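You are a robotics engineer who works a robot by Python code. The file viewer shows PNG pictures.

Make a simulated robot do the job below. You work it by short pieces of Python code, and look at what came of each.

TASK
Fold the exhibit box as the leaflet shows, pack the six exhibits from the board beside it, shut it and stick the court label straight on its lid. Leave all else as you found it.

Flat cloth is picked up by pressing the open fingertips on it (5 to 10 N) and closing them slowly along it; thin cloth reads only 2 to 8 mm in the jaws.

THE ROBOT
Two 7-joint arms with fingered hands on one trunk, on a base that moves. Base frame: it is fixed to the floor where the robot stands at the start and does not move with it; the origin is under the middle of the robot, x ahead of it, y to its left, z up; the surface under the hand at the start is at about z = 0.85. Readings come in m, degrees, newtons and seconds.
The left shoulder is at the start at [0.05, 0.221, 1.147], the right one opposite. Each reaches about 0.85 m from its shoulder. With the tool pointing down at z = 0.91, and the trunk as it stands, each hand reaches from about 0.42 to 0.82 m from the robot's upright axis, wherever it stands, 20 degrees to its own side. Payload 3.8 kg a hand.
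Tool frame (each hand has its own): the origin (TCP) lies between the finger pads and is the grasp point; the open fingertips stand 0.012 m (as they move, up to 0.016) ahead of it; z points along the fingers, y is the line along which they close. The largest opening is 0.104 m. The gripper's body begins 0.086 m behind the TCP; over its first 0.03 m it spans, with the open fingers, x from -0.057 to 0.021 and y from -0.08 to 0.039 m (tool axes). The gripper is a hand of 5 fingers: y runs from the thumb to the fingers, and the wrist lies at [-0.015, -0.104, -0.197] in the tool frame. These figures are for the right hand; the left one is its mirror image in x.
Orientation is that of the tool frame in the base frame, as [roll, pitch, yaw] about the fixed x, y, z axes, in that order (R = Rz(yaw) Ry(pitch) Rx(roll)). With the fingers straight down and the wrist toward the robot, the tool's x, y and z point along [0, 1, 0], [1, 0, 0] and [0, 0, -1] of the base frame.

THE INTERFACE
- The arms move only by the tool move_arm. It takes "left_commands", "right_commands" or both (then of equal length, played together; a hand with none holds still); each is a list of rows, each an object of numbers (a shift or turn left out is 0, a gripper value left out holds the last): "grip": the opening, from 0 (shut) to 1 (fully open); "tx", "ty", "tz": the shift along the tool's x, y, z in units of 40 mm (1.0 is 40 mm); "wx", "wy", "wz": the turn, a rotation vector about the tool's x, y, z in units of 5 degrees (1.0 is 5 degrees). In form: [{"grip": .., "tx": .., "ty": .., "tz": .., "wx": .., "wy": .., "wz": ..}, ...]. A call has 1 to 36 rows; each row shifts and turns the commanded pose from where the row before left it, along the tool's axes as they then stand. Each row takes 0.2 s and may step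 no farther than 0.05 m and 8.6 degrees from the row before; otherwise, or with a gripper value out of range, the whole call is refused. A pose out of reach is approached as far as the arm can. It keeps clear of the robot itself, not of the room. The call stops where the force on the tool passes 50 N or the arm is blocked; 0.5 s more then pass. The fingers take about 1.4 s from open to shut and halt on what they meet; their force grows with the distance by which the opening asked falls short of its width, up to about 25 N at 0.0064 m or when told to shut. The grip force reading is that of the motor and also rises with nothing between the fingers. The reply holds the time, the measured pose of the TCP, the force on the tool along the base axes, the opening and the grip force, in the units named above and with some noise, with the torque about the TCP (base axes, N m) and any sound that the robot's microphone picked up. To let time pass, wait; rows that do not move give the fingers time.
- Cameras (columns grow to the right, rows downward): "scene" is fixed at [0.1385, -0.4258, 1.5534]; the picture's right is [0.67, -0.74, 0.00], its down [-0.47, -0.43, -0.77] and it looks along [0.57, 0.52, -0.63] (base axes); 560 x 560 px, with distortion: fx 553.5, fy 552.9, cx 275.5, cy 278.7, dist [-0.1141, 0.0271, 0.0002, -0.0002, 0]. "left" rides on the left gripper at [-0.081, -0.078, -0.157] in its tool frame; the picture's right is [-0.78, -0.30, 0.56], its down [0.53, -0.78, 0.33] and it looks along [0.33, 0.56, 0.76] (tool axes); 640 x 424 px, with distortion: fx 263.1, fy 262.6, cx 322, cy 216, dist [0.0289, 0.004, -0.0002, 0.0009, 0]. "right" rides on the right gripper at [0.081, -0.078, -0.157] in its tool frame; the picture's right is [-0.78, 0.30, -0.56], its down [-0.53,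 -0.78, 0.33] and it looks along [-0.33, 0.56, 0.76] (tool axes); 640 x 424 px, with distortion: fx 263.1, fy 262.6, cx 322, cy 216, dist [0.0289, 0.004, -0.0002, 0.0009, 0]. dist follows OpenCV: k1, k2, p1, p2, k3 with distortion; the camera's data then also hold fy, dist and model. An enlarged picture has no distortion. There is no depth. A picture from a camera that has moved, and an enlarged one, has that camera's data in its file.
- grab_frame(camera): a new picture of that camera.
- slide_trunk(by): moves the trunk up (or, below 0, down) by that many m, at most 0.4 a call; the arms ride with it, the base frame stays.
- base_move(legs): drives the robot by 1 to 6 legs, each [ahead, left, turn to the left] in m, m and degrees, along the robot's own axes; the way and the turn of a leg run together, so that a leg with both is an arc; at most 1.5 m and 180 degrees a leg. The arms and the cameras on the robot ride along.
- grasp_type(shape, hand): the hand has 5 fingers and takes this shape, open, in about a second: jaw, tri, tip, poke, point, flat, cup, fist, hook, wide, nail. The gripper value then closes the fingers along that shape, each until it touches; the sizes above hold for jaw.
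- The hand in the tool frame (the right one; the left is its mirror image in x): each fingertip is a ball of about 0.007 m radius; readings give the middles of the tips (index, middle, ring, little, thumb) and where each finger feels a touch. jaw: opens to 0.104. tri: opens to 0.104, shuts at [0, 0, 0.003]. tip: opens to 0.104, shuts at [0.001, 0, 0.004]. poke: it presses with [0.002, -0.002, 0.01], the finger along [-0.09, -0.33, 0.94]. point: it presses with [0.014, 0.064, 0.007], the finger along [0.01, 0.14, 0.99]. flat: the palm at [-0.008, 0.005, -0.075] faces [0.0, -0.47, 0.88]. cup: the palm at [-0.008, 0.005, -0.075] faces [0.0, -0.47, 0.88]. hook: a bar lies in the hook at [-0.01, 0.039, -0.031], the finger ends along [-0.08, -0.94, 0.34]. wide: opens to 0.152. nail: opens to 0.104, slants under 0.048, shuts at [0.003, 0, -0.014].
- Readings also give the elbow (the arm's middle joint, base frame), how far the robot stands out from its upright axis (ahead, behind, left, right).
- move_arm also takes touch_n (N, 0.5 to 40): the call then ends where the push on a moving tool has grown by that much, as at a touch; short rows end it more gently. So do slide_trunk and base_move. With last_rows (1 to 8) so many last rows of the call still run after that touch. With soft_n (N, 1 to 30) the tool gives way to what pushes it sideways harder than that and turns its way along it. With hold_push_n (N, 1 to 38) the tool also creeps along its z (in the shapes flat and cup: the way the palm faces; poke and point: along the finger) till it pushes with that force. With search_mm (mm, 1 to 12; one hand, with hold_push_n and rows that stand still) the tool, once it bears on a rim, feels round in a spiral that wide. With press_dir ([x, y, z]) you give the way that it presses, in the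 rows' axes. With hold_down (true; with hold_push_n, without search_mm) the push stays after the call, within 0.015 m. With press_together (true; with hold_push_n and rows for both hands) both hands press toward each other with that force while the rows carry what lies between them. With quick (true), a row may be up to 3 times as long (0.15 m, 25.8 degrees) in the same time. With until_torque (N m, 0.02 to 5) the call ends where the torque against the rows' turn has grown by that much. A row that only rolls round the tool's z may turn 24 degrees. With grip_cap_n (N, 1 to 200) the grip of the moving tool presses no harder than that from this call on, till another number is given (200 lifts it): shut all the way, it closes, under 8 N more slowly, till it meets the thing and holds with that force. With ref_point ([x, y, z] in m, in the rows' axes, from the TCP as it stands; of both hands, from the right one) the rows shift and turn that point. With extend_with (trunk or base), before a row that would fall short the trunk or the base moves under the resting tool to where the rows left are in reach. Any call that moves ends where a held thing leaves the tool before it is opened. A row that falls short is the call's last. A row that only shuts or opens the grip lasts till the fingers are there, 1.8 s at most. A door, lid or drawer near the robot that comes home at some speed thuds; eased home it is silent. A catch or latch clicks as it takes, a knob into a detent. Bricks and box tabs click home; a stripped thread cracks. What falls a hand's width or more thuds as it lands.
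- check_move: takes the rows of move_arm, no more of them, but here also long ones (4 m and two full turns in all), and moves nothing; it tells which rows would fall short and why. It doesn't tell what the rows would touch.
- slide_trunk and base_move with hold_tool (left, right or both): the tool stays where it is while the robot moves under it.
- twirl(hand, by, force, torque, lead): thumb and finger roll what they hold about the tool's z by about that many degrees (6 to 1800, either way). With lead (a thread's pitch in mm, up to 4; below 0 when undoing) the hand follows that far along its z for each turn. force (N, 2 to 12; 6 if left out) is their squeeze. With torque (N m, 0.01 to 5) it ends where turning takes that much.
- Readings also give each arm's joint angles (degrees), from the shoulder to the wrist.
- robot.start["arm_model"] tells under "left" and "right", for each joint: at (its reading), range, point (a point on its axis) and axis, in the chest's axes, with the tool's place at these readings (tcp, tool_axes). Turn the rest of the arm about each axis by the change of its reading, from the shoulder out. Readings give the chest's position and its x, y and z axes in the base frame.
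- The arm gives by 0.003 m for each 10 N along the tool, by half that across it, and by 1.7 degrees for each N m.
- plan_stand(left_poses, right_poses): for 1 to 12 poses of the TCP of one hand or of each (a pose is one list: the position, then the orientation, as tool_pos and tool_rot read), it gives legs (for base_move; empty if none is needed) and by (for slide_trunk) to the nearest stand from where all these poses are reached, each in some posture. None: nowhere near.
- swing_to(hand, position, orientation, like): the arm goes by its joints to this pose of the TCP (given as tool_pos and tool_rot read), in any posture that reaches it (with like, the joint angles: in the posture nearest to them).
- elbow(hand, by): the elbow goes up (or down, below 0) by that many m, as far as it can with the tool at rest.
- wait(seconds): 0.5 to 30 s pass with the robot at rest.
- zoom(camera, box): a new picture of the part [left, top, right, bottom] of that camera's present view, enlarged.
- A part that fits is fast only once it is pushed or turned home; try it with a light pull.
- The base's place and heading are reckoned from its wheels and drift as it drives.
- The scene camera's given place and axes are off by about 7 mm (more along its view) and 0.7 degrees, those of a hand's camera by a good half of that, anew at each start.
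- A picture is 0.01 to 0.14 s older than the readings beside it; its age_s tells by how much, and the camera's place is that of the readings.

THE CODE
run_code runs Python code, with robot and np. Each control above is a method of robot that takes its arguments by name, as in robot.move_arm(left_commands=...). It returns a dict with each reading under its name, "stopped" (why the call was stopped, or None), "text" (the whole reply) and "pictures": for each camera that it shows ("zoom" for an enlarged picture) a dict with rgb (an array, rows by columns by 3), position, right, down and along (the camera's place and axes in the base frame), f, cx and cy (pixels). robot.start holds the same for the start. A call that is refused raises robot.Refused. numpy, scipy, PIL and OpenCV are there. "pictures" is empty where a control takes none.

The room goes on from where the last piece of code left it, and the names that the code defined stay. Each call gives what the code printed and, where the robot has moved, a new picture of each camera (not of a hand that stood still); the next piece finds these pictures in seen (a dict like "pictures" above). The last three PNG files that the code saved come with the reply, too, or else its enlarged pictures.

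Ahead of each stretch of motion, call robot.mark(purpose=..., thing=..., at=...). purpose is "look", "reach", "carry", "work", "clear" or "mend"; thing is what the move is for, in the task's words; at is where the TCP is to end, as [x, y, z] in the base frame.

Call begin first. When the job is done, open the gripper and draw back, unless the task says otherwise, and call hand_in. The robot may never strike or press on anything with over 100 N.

Request:
begin()

```text
The code runs in /workdir/runs/start0.
time_s: 0.0
left_tool_pos: [0.518, 0.2949, 1.0488]
left_tool_rot: [-179.9, 0.0, 90.1]
left_force: [0.1, -1.0, 0.3]
left_ft_torque: [-0.01, 0.0, -0.01]
left_finger_gap: 0.1036
left_gripper_force: 0.1
left_shape: jaw
left_fingertips: [[-0.006, 0.0576, 0.0029], [0.0111, 0.0592, 0.0037], [0.028, 0.0597, 0.0001], [0.0429, 0.0568, -0.0196], [0.0, -0.0593, 0.0012]]
left_joint angles: [52.3, 50.9, -14.5, 114.4, 52.3, -101.2, 28.2]
left_elbow: [0.2027, 0.4418, 1.0315]
right_tool_pos: [0.4783, -0.1301, 1.0928]
right_tool_rot: [-180.0, 0.0, 90.0]
right_force: [-0.8, 0.3, -0.3]
right_ft_torque: [0.0, 0.0, -0.03]
right_finger_gap: 0.1035
right_gripper_force: 0.2
right_shape: jaw
right_fingertips: [[0.0058, 0.0583, 0.0033], [-0.0109, 0.0597, 0.0037], [-0.0279, 0.0595, -0.0002], [-0.0424, 0.0571, -0.0198], [-0.0002, -0.0583, 0.0022]]
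right_joint angles: [87.6, 44.8, -52.5, 119.9, -118.0, 105.1, -119.7]
right_elbow: [0.275, -0.4095, 1.1243]
trunk travel left (down, up): [-0.225, 0.231]
robot x, y, heading: [-0.001, 0.0017, -0.1]
stands out: [0.595, 0.316, 0.522, 0.485]
chest position: [0.0117, 0.0003, 1.153]
chest axes: [[0.99, 0.0, -0.1411], [0.0, 1.0, 0.0], [0.1411, 0.0, 0.99]]
at 0 s; pictures: scene, right, left
```

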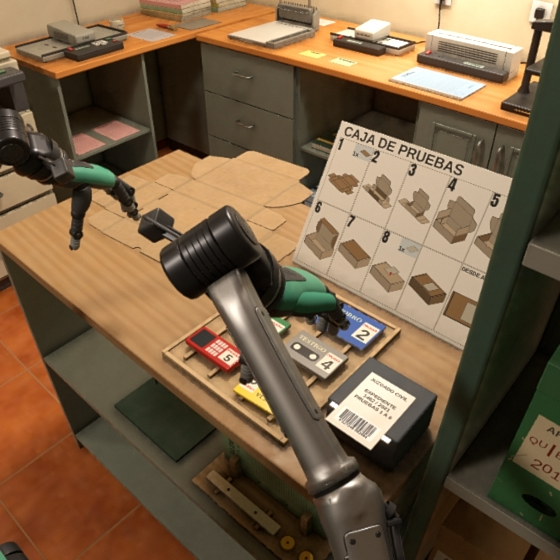

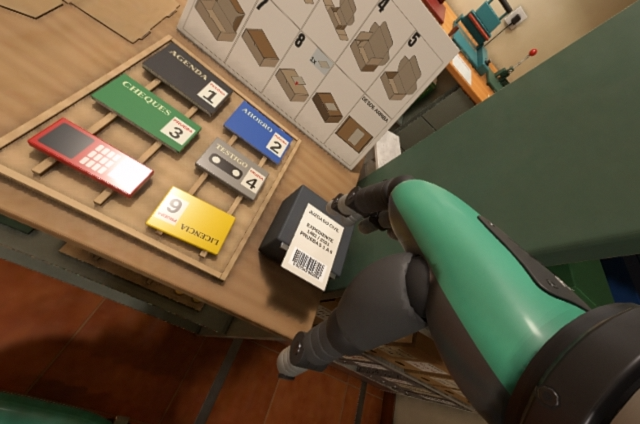

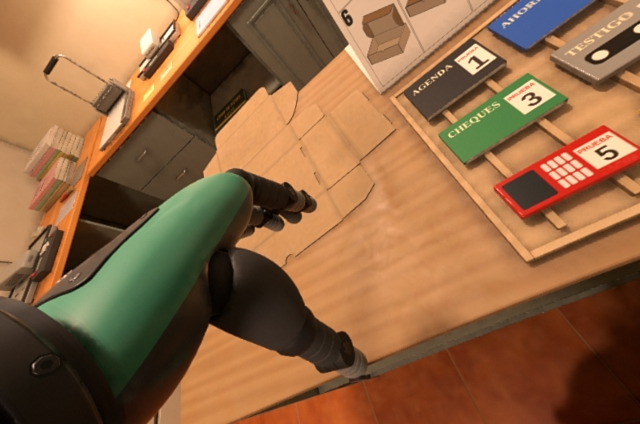

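```python
print(robot.start.keys())
for k,v in robot.start['pictures'].items():
    print(k,{a:(b if a!='rgb' else b.shape) for a,b in v.items()})
z1=robot.zoom(camera='scene',box=[290,110,520,340])
z2=robot.zoom(camera='scene',box=[80,120,320,300])
z3=robot.zoom(camera='right',box=[180,0,460,180])
print(z1['pictures']['zoom']['rgb'].shape)
print(robot.start['arm_model'])
```

```text
dict_keys(['stopped', 'text', 'time_s', 'left_tool_pos', 'left_tool_rot', 'left_force', 'left_ft_torque', 'left_finger_gap', 'left_gripper_force', 'left_shape', 'left_fingertips', 'left_joint angles', 'left_elbow', 'right_tool_pos', 'right_tool_rot', 'right_force', 'right_ft_torque', 'right_finger_gap', 'right_gripper_force', 'right_shape', 'right_fingertips', 'right_joint angles', 'right_elbow', 'trunk travel left (down, up)', 'robot x, y, heading', 'stands out', 'chest position', 'chest axes', 'pictures', 'arm_model'])
scene {'position': array([ 0.1385, -0.4258,  1.5534]), 'right': array([ 0.6748, -0.738 ,  0.    ]), 'down': array([-0.4665, -0.4266, -0.7749]), 'along': array([ 0.5718,  0.5229, -0.6321]), 'f': 553.5, 'cx': 275.5, 'cy': 278.7, 'fy': 552.9, 'dist': array([-0.1141,  0.0271,  0.0002, -0.0002,  0.    ]), 'model': 'radial', 'age_s': 0.047, 'rgb': (560, 560, 3)}
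right {'position': array([ 0.4029, -0.0505,  1.2486]), 'right': array([ 0.2962, -0.7768,  0.5558]), 'down': array([-0.7779, -0.5339, -0.3315]), 'along': array([ 0.5542, -0.3341, -0.7624]), 'f': 263.1, 'cx': 322.0, 'cy': 216.0, 'fy': 262.6, 'dist': array([ 0.0289,  0.004 , -0.0002,  0.0009,  0.    ]), 'model': 'radial', 'age_s': 0.032, 'rgb': (424, 640, 3)}
left {'position': array([0.4392, 0.2141, 1.2047]), 'right': array([-0.2956, -0.776 , -0.5572]), 'down': array([-0.7771,  0.5345, -0.3322]), 'along': array([ 0.5557,  0.3347, -0.761 ]), 'f': 263.1, 'cx': 322.0, 'cy': 216.0, 'fy': 262.6, 'dist': array([ 0.0289,  0.004 , -0.0002,  0.0009,  0.    ]), 'model': 'radial', 'age_s': 0.031, 'rgb': (424, 640, 3)}
(560, 560, 3)
{'left': {'at': [52.32, 50.89, -14.51, 114.36, 52.32, -101.16, 28.23], 'range': [[-66.0, 170.0], [-23.0, 147.0], [-147.0, 147.0], [2.0, 144.0], [-164.0, 164.0], [-115.0, 115.0], [-172.0, 172.0]], 'point': [[0.0397, 0.152, 0.0002], [0.0397, 0.2211, 0.0002], [0.0834, 0.289, -0.0335], [0.2075, 0.443, -0.0932], [0.2797, 0.4133, -0.017], [0.3853, 0.3098, 0.15], [0.4242, 0.3098, 0.1112]], 'axis': [[0.0, -1.0, 0.0], [0.611, 0.0, 0.7916], [-0.4993, -0.776, 0.3854], [0.4416, -0.6107, -0.6573], [-0.4731, 0.464, -0.7489], [-0.3334, -0.8811, -0.3353], [-0.7085, -0.0004, 0.7057]], 'slides': [False, False, False, False, False, False, False], 'tcp': [0.5165, 0.2949, -0.0305], 'tool_axes': [[-0.0004, 1.0, 0.0001], [0.99, 0.0004, 0.1411], [0.1411, 0.0002, -0.99]]}, 'right': {'at': [87.6, 44.8, -52.48, 119.89, -118.02, 105.09, -119.65], 'range': [[-66.0, 170.0], [-23.0, 147.0], [-147.0, 147.0], [2.0, 144.0], [-164.0, 164.0], [-115.0, 115.0], [-172.0, 172.0]], 'point': [[0.0397, -0.1521, 0.0002], [0.0397, -0.2211, 0.0002], [0.1018, -0.2829, -0.0024], [0.264, -0.4103, 0.0089],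 [0.3068, -0.332, 0.0716], [0.3408, -0.1448, 0.188], [0.3798, -0.1448, 0.1492]], 'axis': [[0.0, -1.0, 0.0], [-0.0416, 0.0, -0.9991], [0.709, -0.7046, -0.0295], [-0.3958, -0.4322, 0.8103], [0.1527, 0.8391, 0.5221], [-0.6135, 0.4947, -0.6156], [0.7084, 0.0001, -0.7058]], 'slides': [False, False, False, False, False, False, False], 'tcp': [0.472, -0.1298, 0.0075], 'tool_axes': [[-0.0001, 1.0, 0.0001], [0.99, 0.0001, 0.1409], [0.1409, 0.0001, -0.99]]}}
at 0 s; pictures: 002_zoom.png, 003_zoom.png, 004_zoom.png
```

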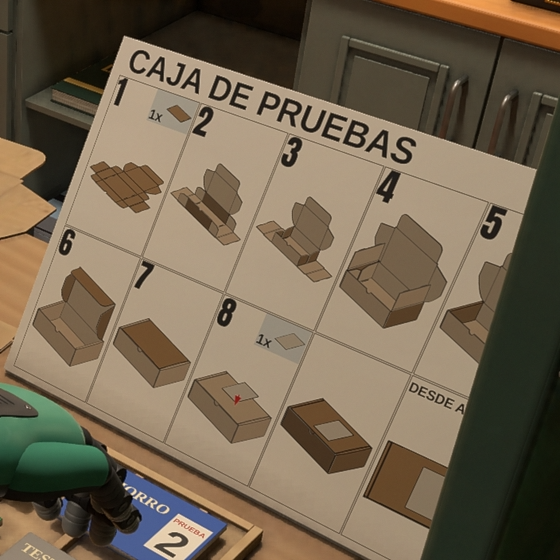

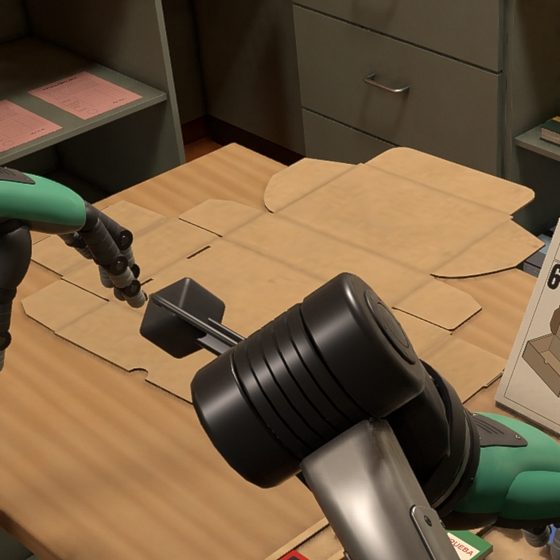

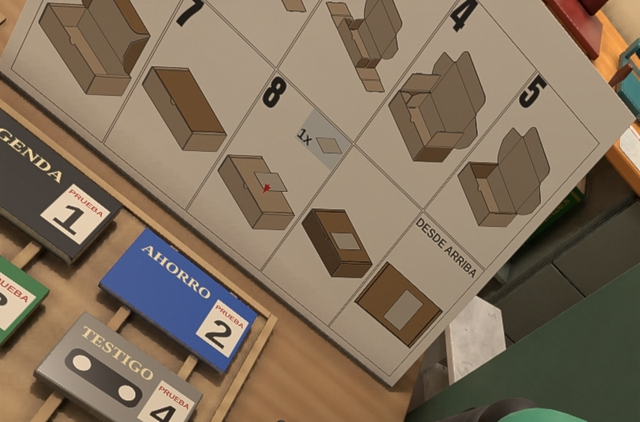

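```python
from PIL import Image
import cv2
def zz(cam,box,name=None,scale=1):
    z=robot.zoom(camera=cam,box=box)['pictures']['zoom']
    if name:
        im=Image.fromarray(z['rgb'])
        if scale!=1: im=im.resize((int(im.width*scale),int(im.height*scale)),Image.LANCZOS)
        im.save(name)
    return z
zz('scene',[320,145,400,225],'a.png',1.6)
zz('scene',[385,170,480,265],'b.png',1.6)
zz('scene',[295,205,390,300],'c.png',1.6)
```

```text
at 0 s; pictures: a.png, b.png, c.png
```

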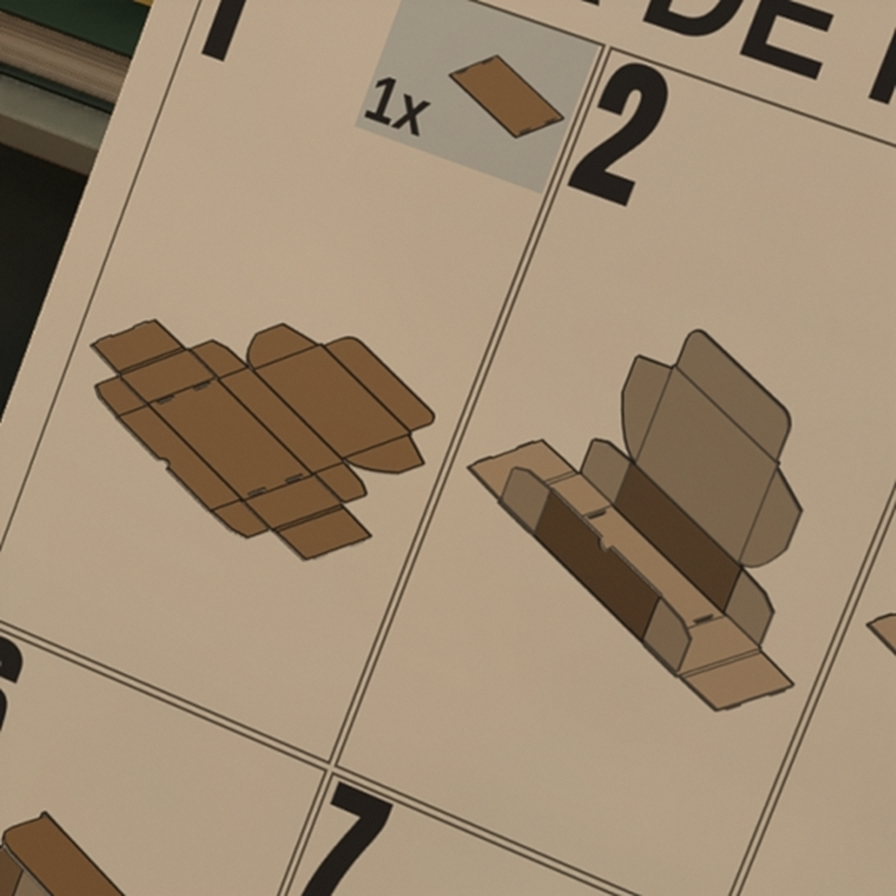

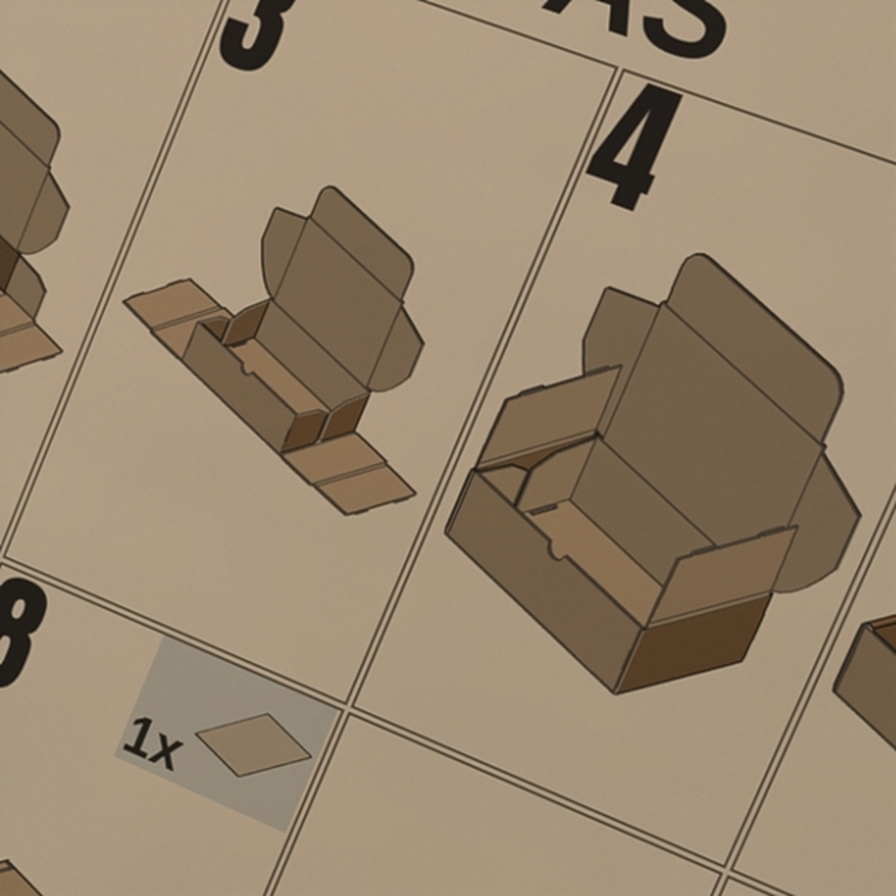

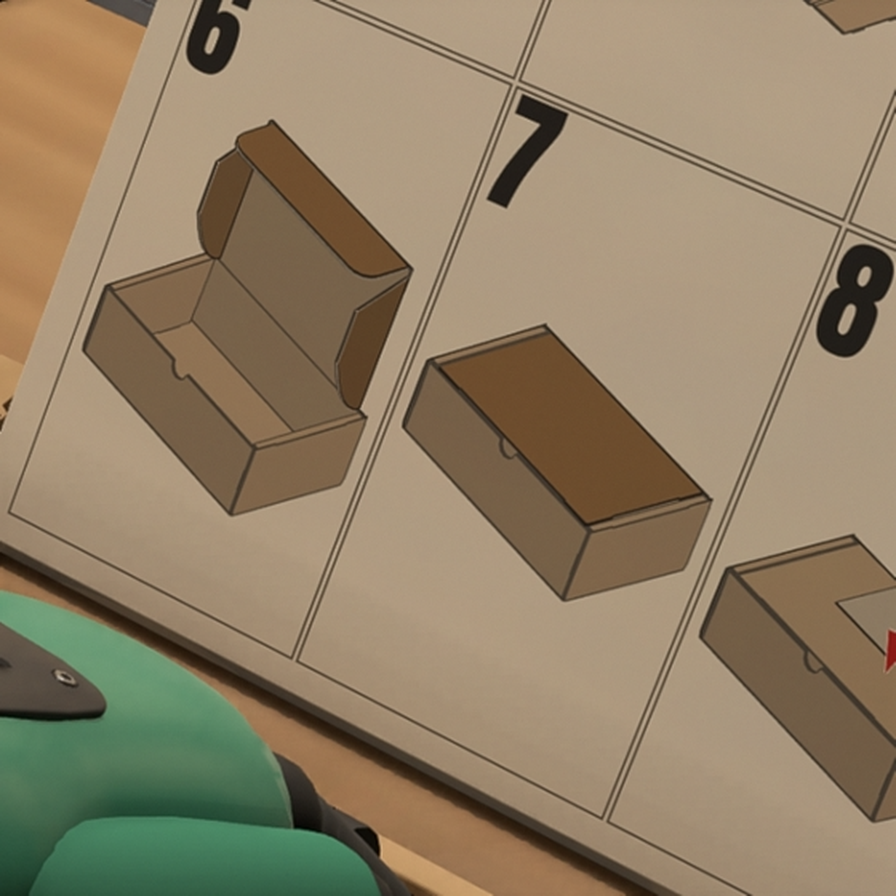

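```python
zz('right',[320,85,410,150],'a.png',1.5)
zz('right',[260,50,350,120],'b.png',1.5)
zz('right',[250,175,370,300],'c.png',1.5)
```

```text
at 0 s; pictures: a.png, b.png, c.png
```

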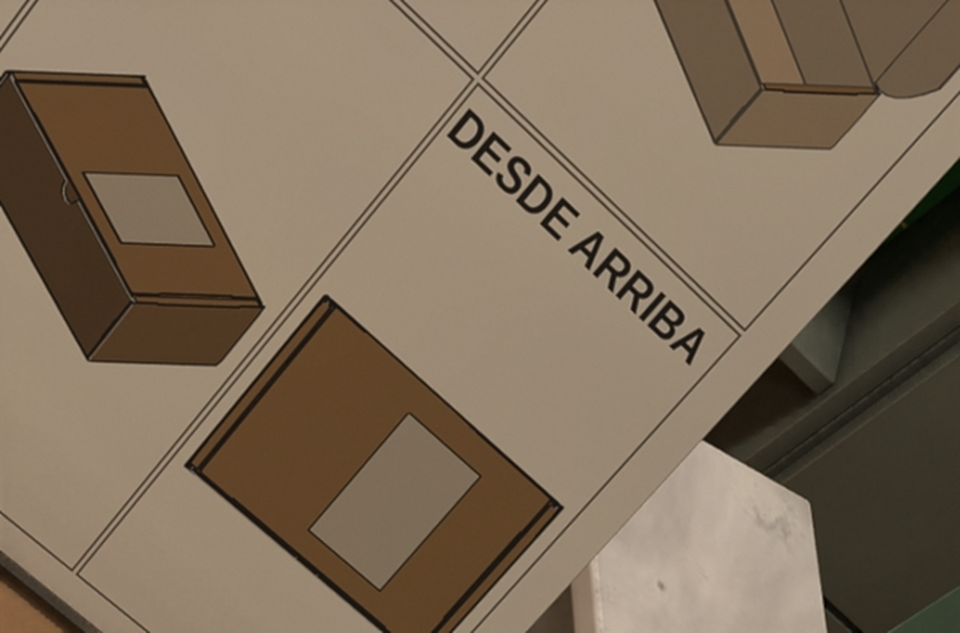

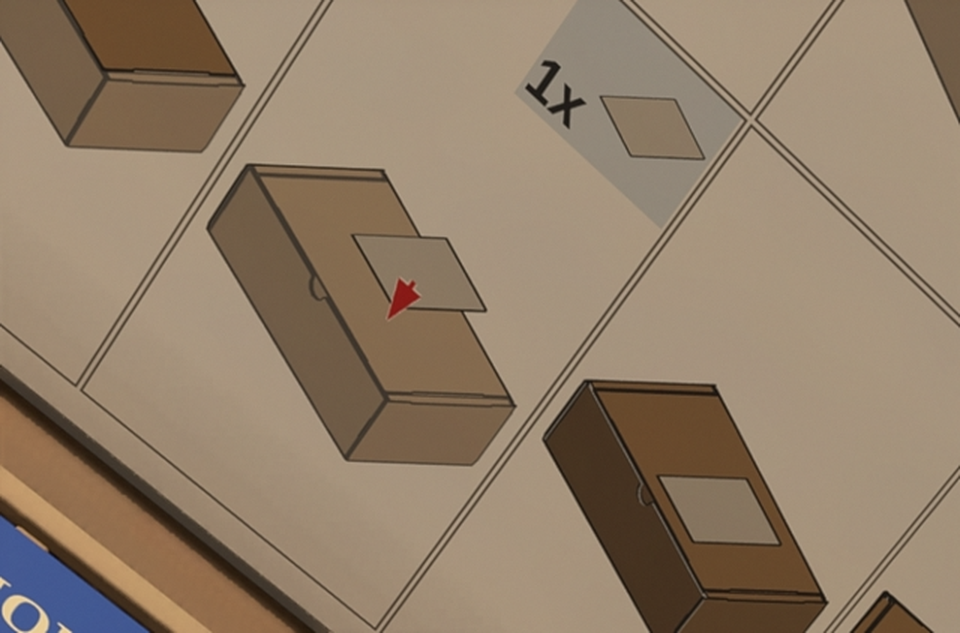

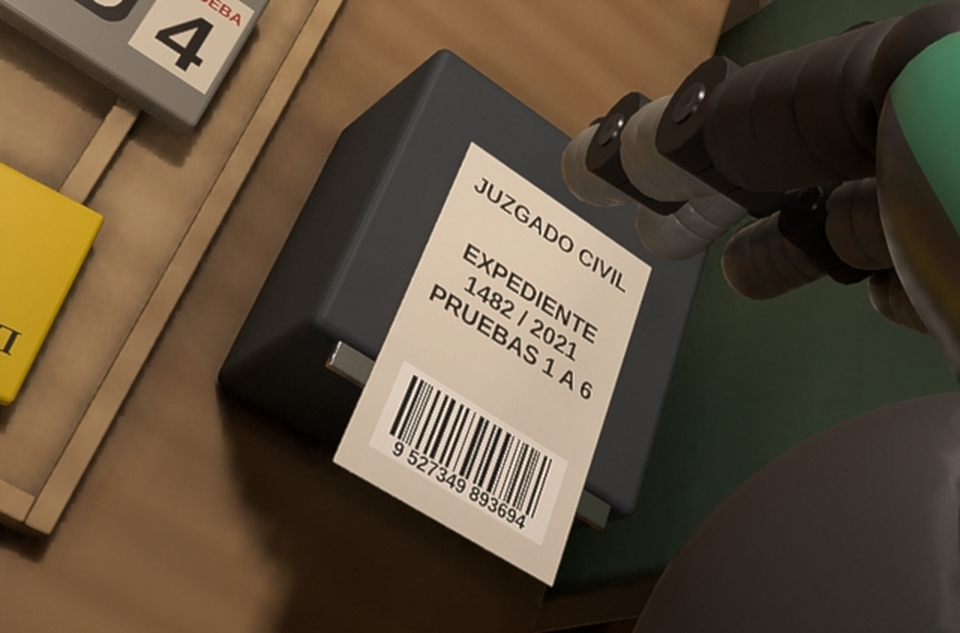

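```python
zz('scene',[315,345,445,475],'a.png',1.6)
zz('scene',[155,280,410,450],'b.png',1.8)
zz('left',[190,60,420,290],'c.png',1.6)
```

```text
at 0 s; pictures: a.png, b.png, c.png
```

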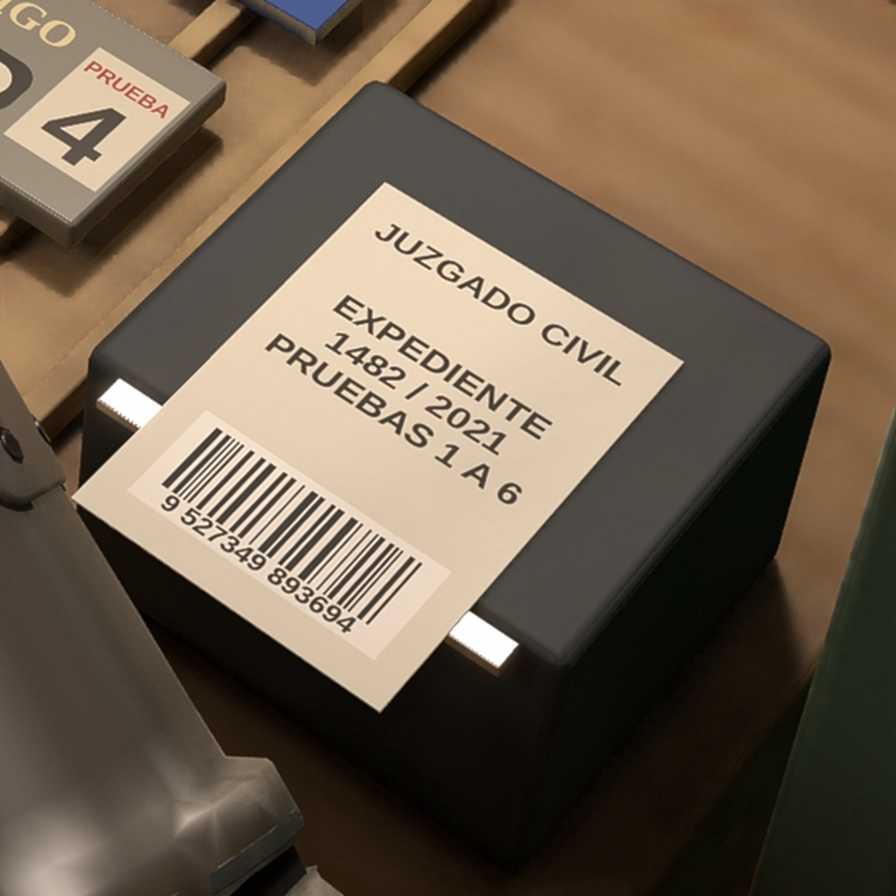

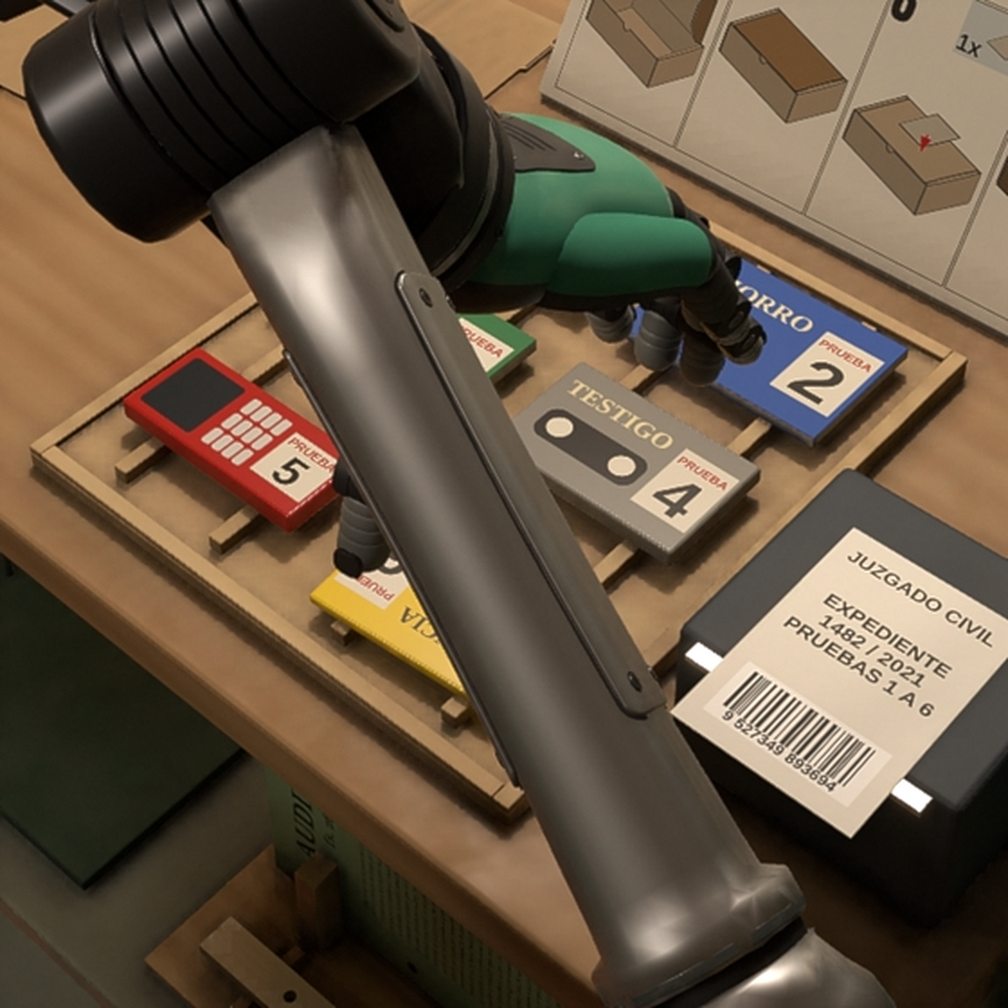

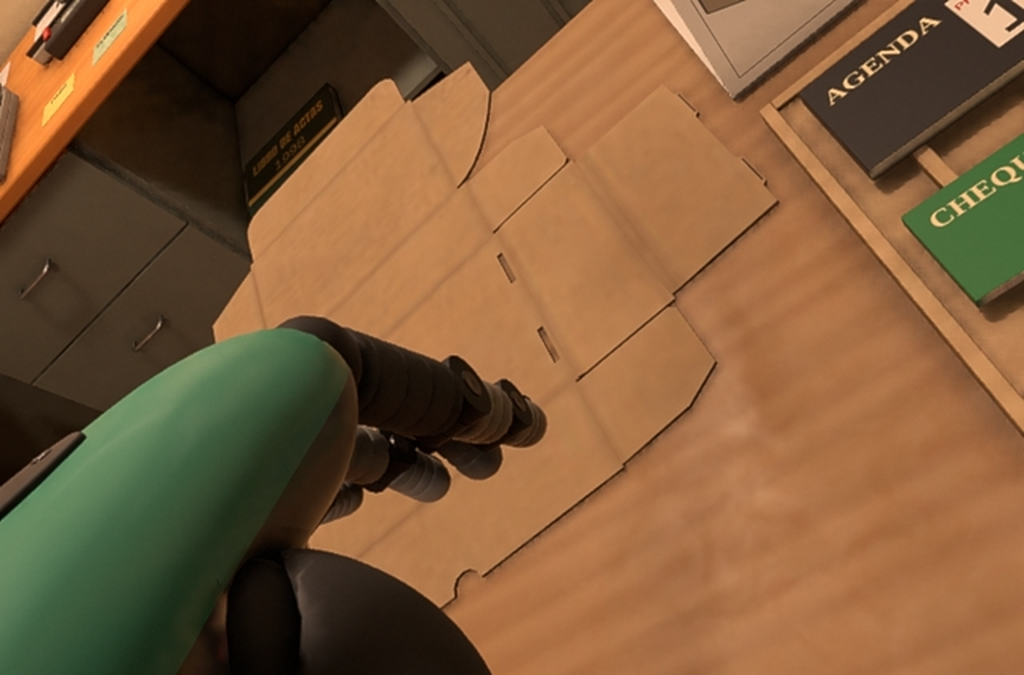

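```python
from scipy.spatial.transform import Rotation as Rot, Slerp
from PIL import ImageDraw
np.set_printoptions(precision=4,suppress=True,linewidth=160)
def proj(c,P):
    P=np.asarray(P,float); d=P-c['position']
    x=d@c['right'];y=d@c['down'];z=d@c['along']
    u=x/z;v=y/z
    if 'dist' in c and c['dist'] is not None:
        k1,k2,p1,p2,k3=c['dist']; r2=u*u+v*v; s=1+k1*r2+k2*r2*r2+k3*r2**3
        u,v=u*s+2*p1*u*v+p2*(r2+2*u*u), v*s+p1*(r2+2*v*v)+2*p2*u*v
    return np.stack([c['cx']+c['f']*u,c['cy']+c.get('fy',c['f'])*v],-1)
def ray(c,px):
    u=(px[0]-c['cx'])/c['f'];v=(px[1]-c['cy'])/c.get('fy',c['f'])
    if 'dist' in c and c['dist'] is not None:
        K=np.eye(3);p=cv2.undistortPoints(np.array([[[u,v]]],float),K,np.array(c['dist'],float))[0,0];u,v=p
    d=c['along']+u*c['right']+v*c['down'];return d/np.linalg.norm(d)
def onz(c,px,z):
    d=ray(c,px);return c['position']+d*(z-c['position'][2])/d[2]
def tri(obs):
    A=np.zeros((3,3));b=np.zeros(3)
    for c,px in obs:
        d=ray(c,px);M=np.eye(3)-np.outer(d,d);A+=M;b+=M@c['position']
    P=np.linalg.solve(A,b)
    return P,[float(np.linalg.norm(np.cross(P-c['position'],ray(c,px)))) for c,px in obs]
def ortho(c,xr,yr,z,res=0.0005,grid=0.05,name=None):
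    xs=np.arange(xr[1],xr[0],-res);ys=np.arange(yr[1],yr[0],-res)
    X,Y=np.meshgrid(xs,ys,indexing='ij');P=np.stack([X,Y,np.full_like(X,z)],-1)
    uv=proj(c,P).astype(np.float32)
    im=cv2.remap(c['rgb'],uv[...,0],uv[...,1],cv2.INTER_CUBIC)
    im[((P-c['position'])@c['along'])<0.02]=0
    I=Image.fromarray(im);D=ImageDraw.Draw(I,'RGBA')
    if grid:
        for x in np.arange(np.ceil(xr[0]/grid)*grid,xr[1],grid):
            r=(xr[1]-x)/res;D.line([(0,r),(I.width,r)],fill=(0,255,255,60));D.text((2,r),'%.2f'%x,fill=(0,255,255,255))
        for y in np.arange(np.ceil(yr[0]/grid)*grid,yr[1],grid):
            r=(yr[1]-y)/res;D.line([(r,0),(r,I.height)],fill=(0,255,255,60));D.text((r+2,2),'%.2f'%y,fill=(0,255,255,255))
    if name:I.save(name)
    return I
S0=robot.start['pictures']
zs=robot.zoom(camera='scene',box=[80,120,320,300])['pictures']['zoom']
print({a:(b if a!='rgb' else b.shape) for a,b in zs.items()})
zl=robot.zoom(camera='left',box=[180,60,450,290])['pictures']['zoom']
ortho(zs,(0.5,1.1),(0.05,0.8),0.85,res=0.0006,name='a.png')
ortho(zl,(0.5,1.1),(0.05,0.8),0.85,res=0.0006,name='b.png')
ortho(S0['scene'],(0.25,1.15),(-0.45,0.85),0.85,res=0.001,name='c.png')
```

```text
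{'position': array([ 0.1385, -0.4258,  1.5534]), 'right': array([ 0.6748, -0.738 ,  0.    ]), 'down': array([-0.4665, -0.4266, -0.7749]), 'along': array([ 0.5718,  0.5229, -0.6321]), 'f': 1264.6, 'cx': 457.2, 'cy': 441.1, 'age_s': 0.047, 'rgb': (560, 560, 3)}
at 0 s; pictures: a.png, b.png, c.png
```

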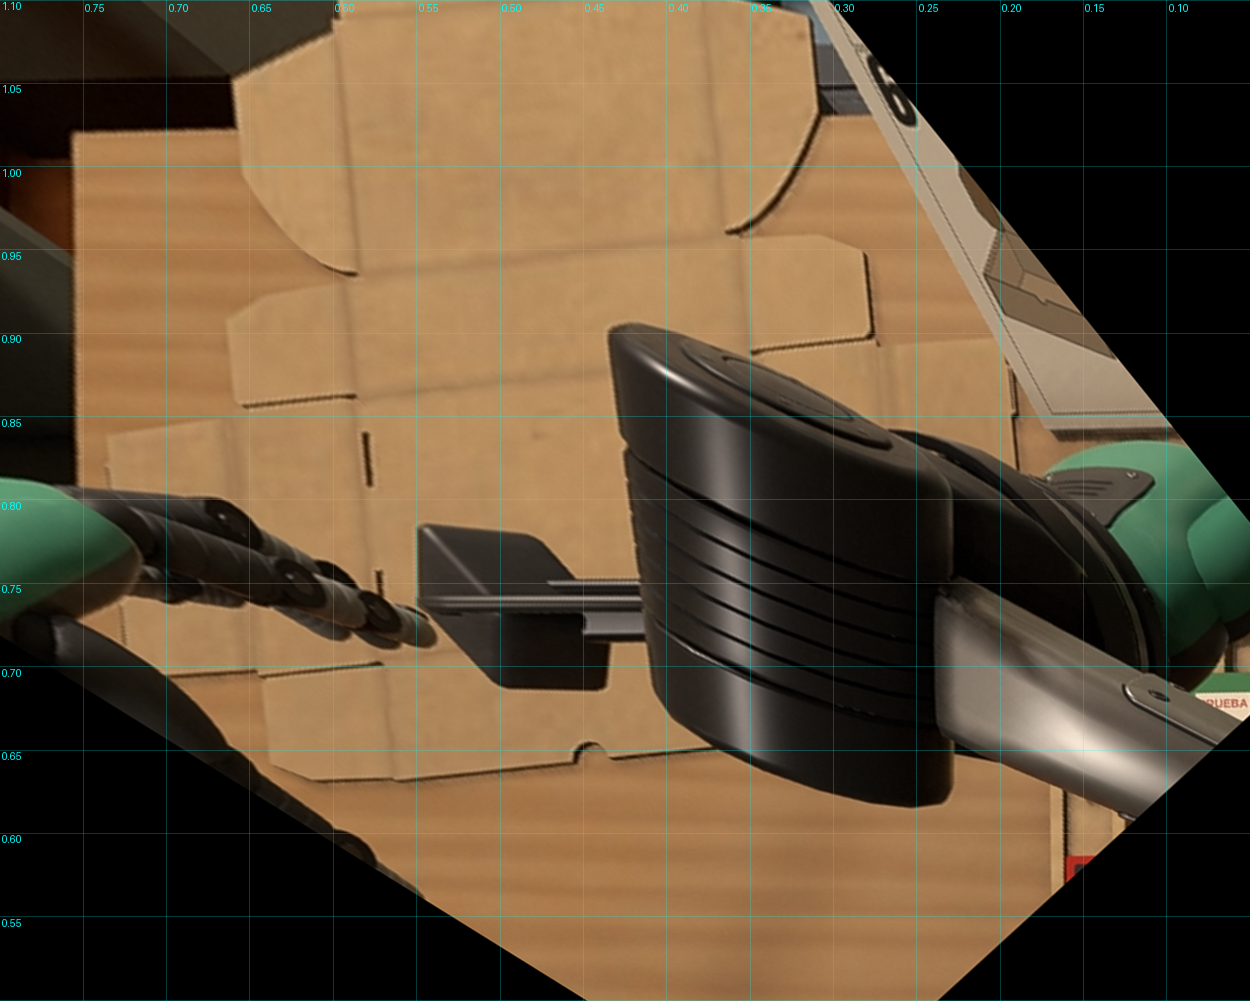

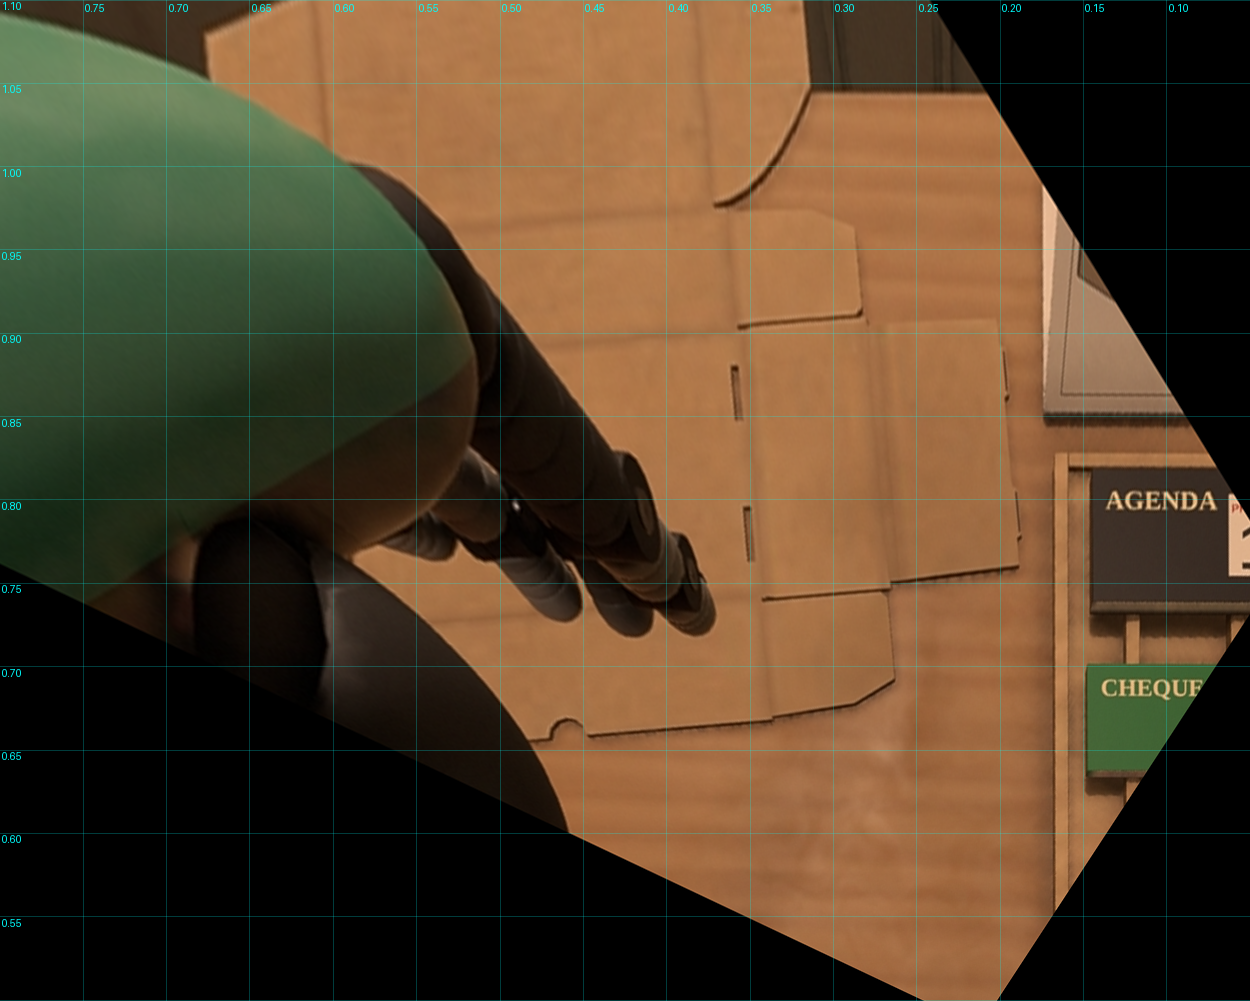

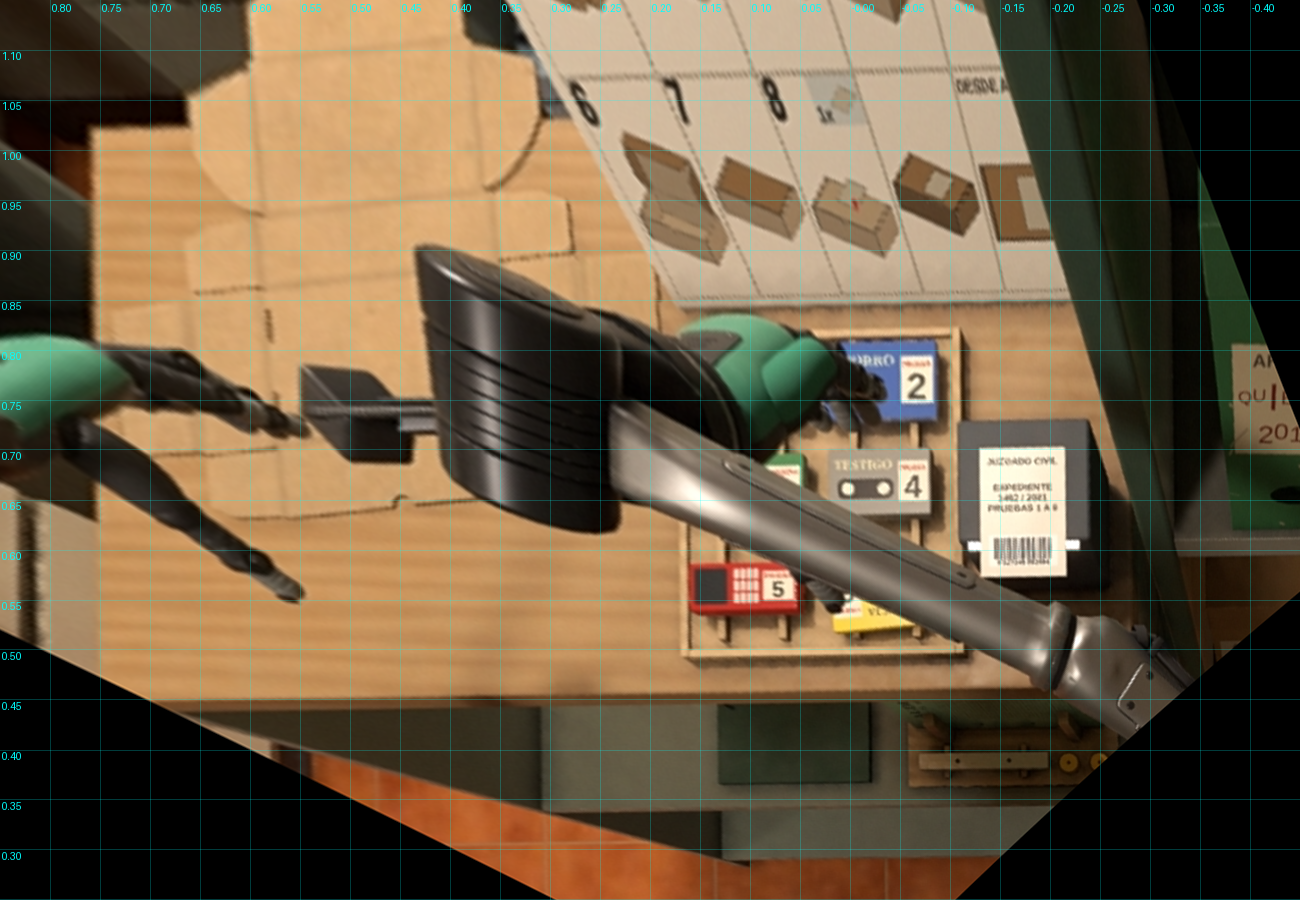

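```python
za=zz('left',[310,85,410,165],'a.png',1.7)
zb=zz('left',[270,160,390,270],'b.png',1.7)
zc=zz('scene',[90,185,190,285],'c.png',1.8)
```

```text
at 0 s; pictures: a.png, b.png, c.png
```

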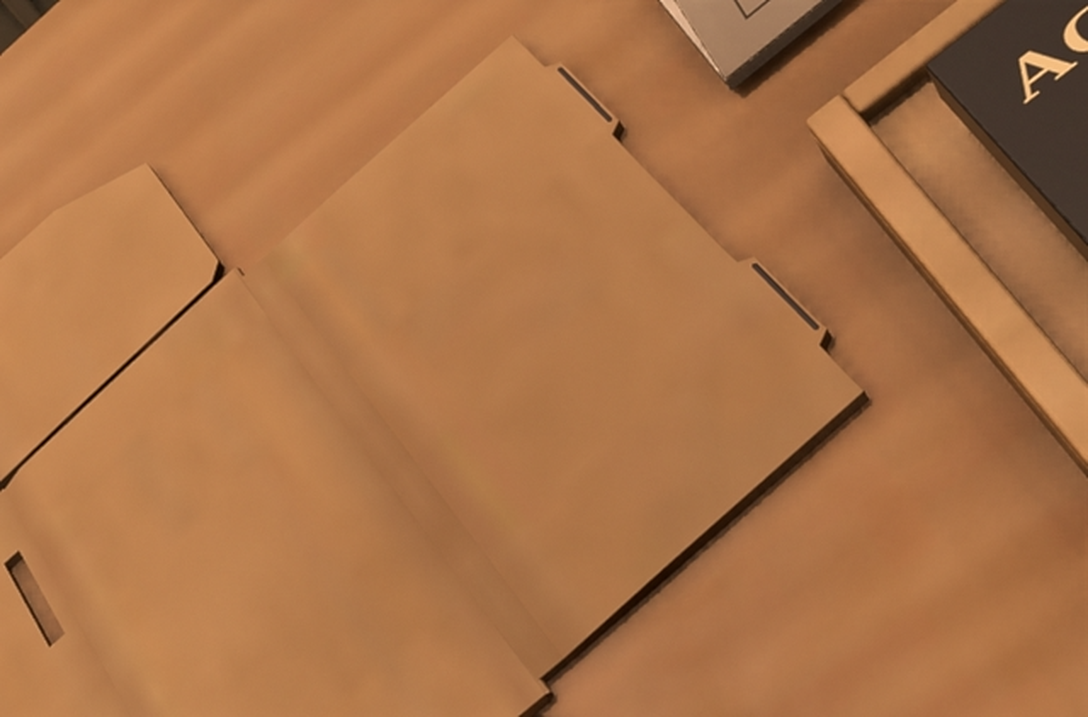

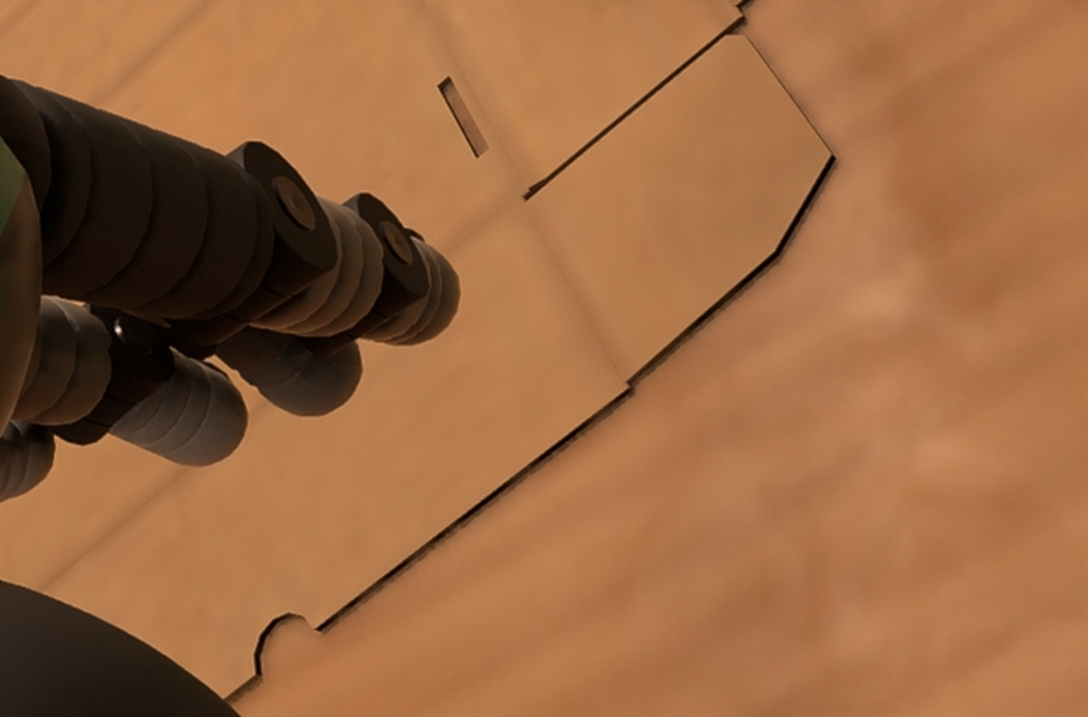

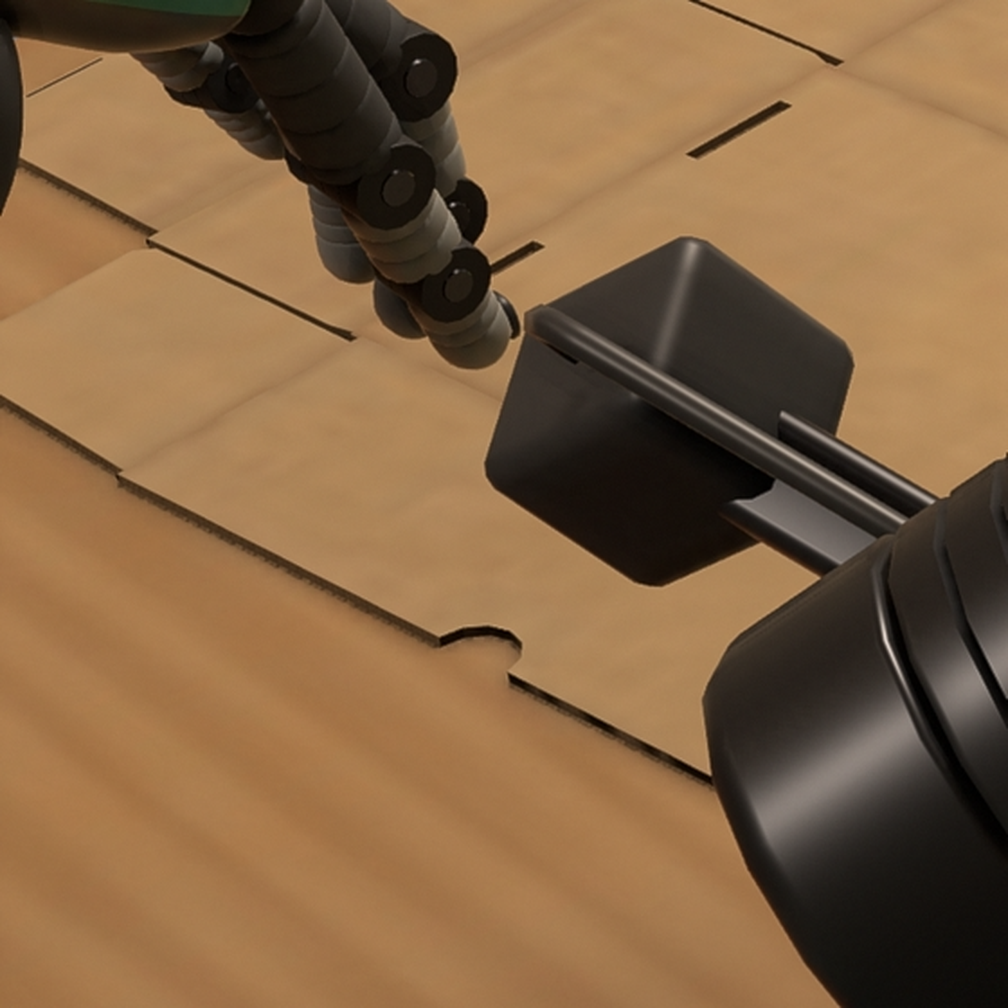

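```python
zd=zz('scene',[225,145,320,240],'a.png',1.8)
ze=zz('scene',[150,140,245,235],'b.png',1.8)
zf=zz('right',[0,0,200,70],'c.png',1.8)
```

```text
at 0 s; pictures: a.png, b.png, c.png
```

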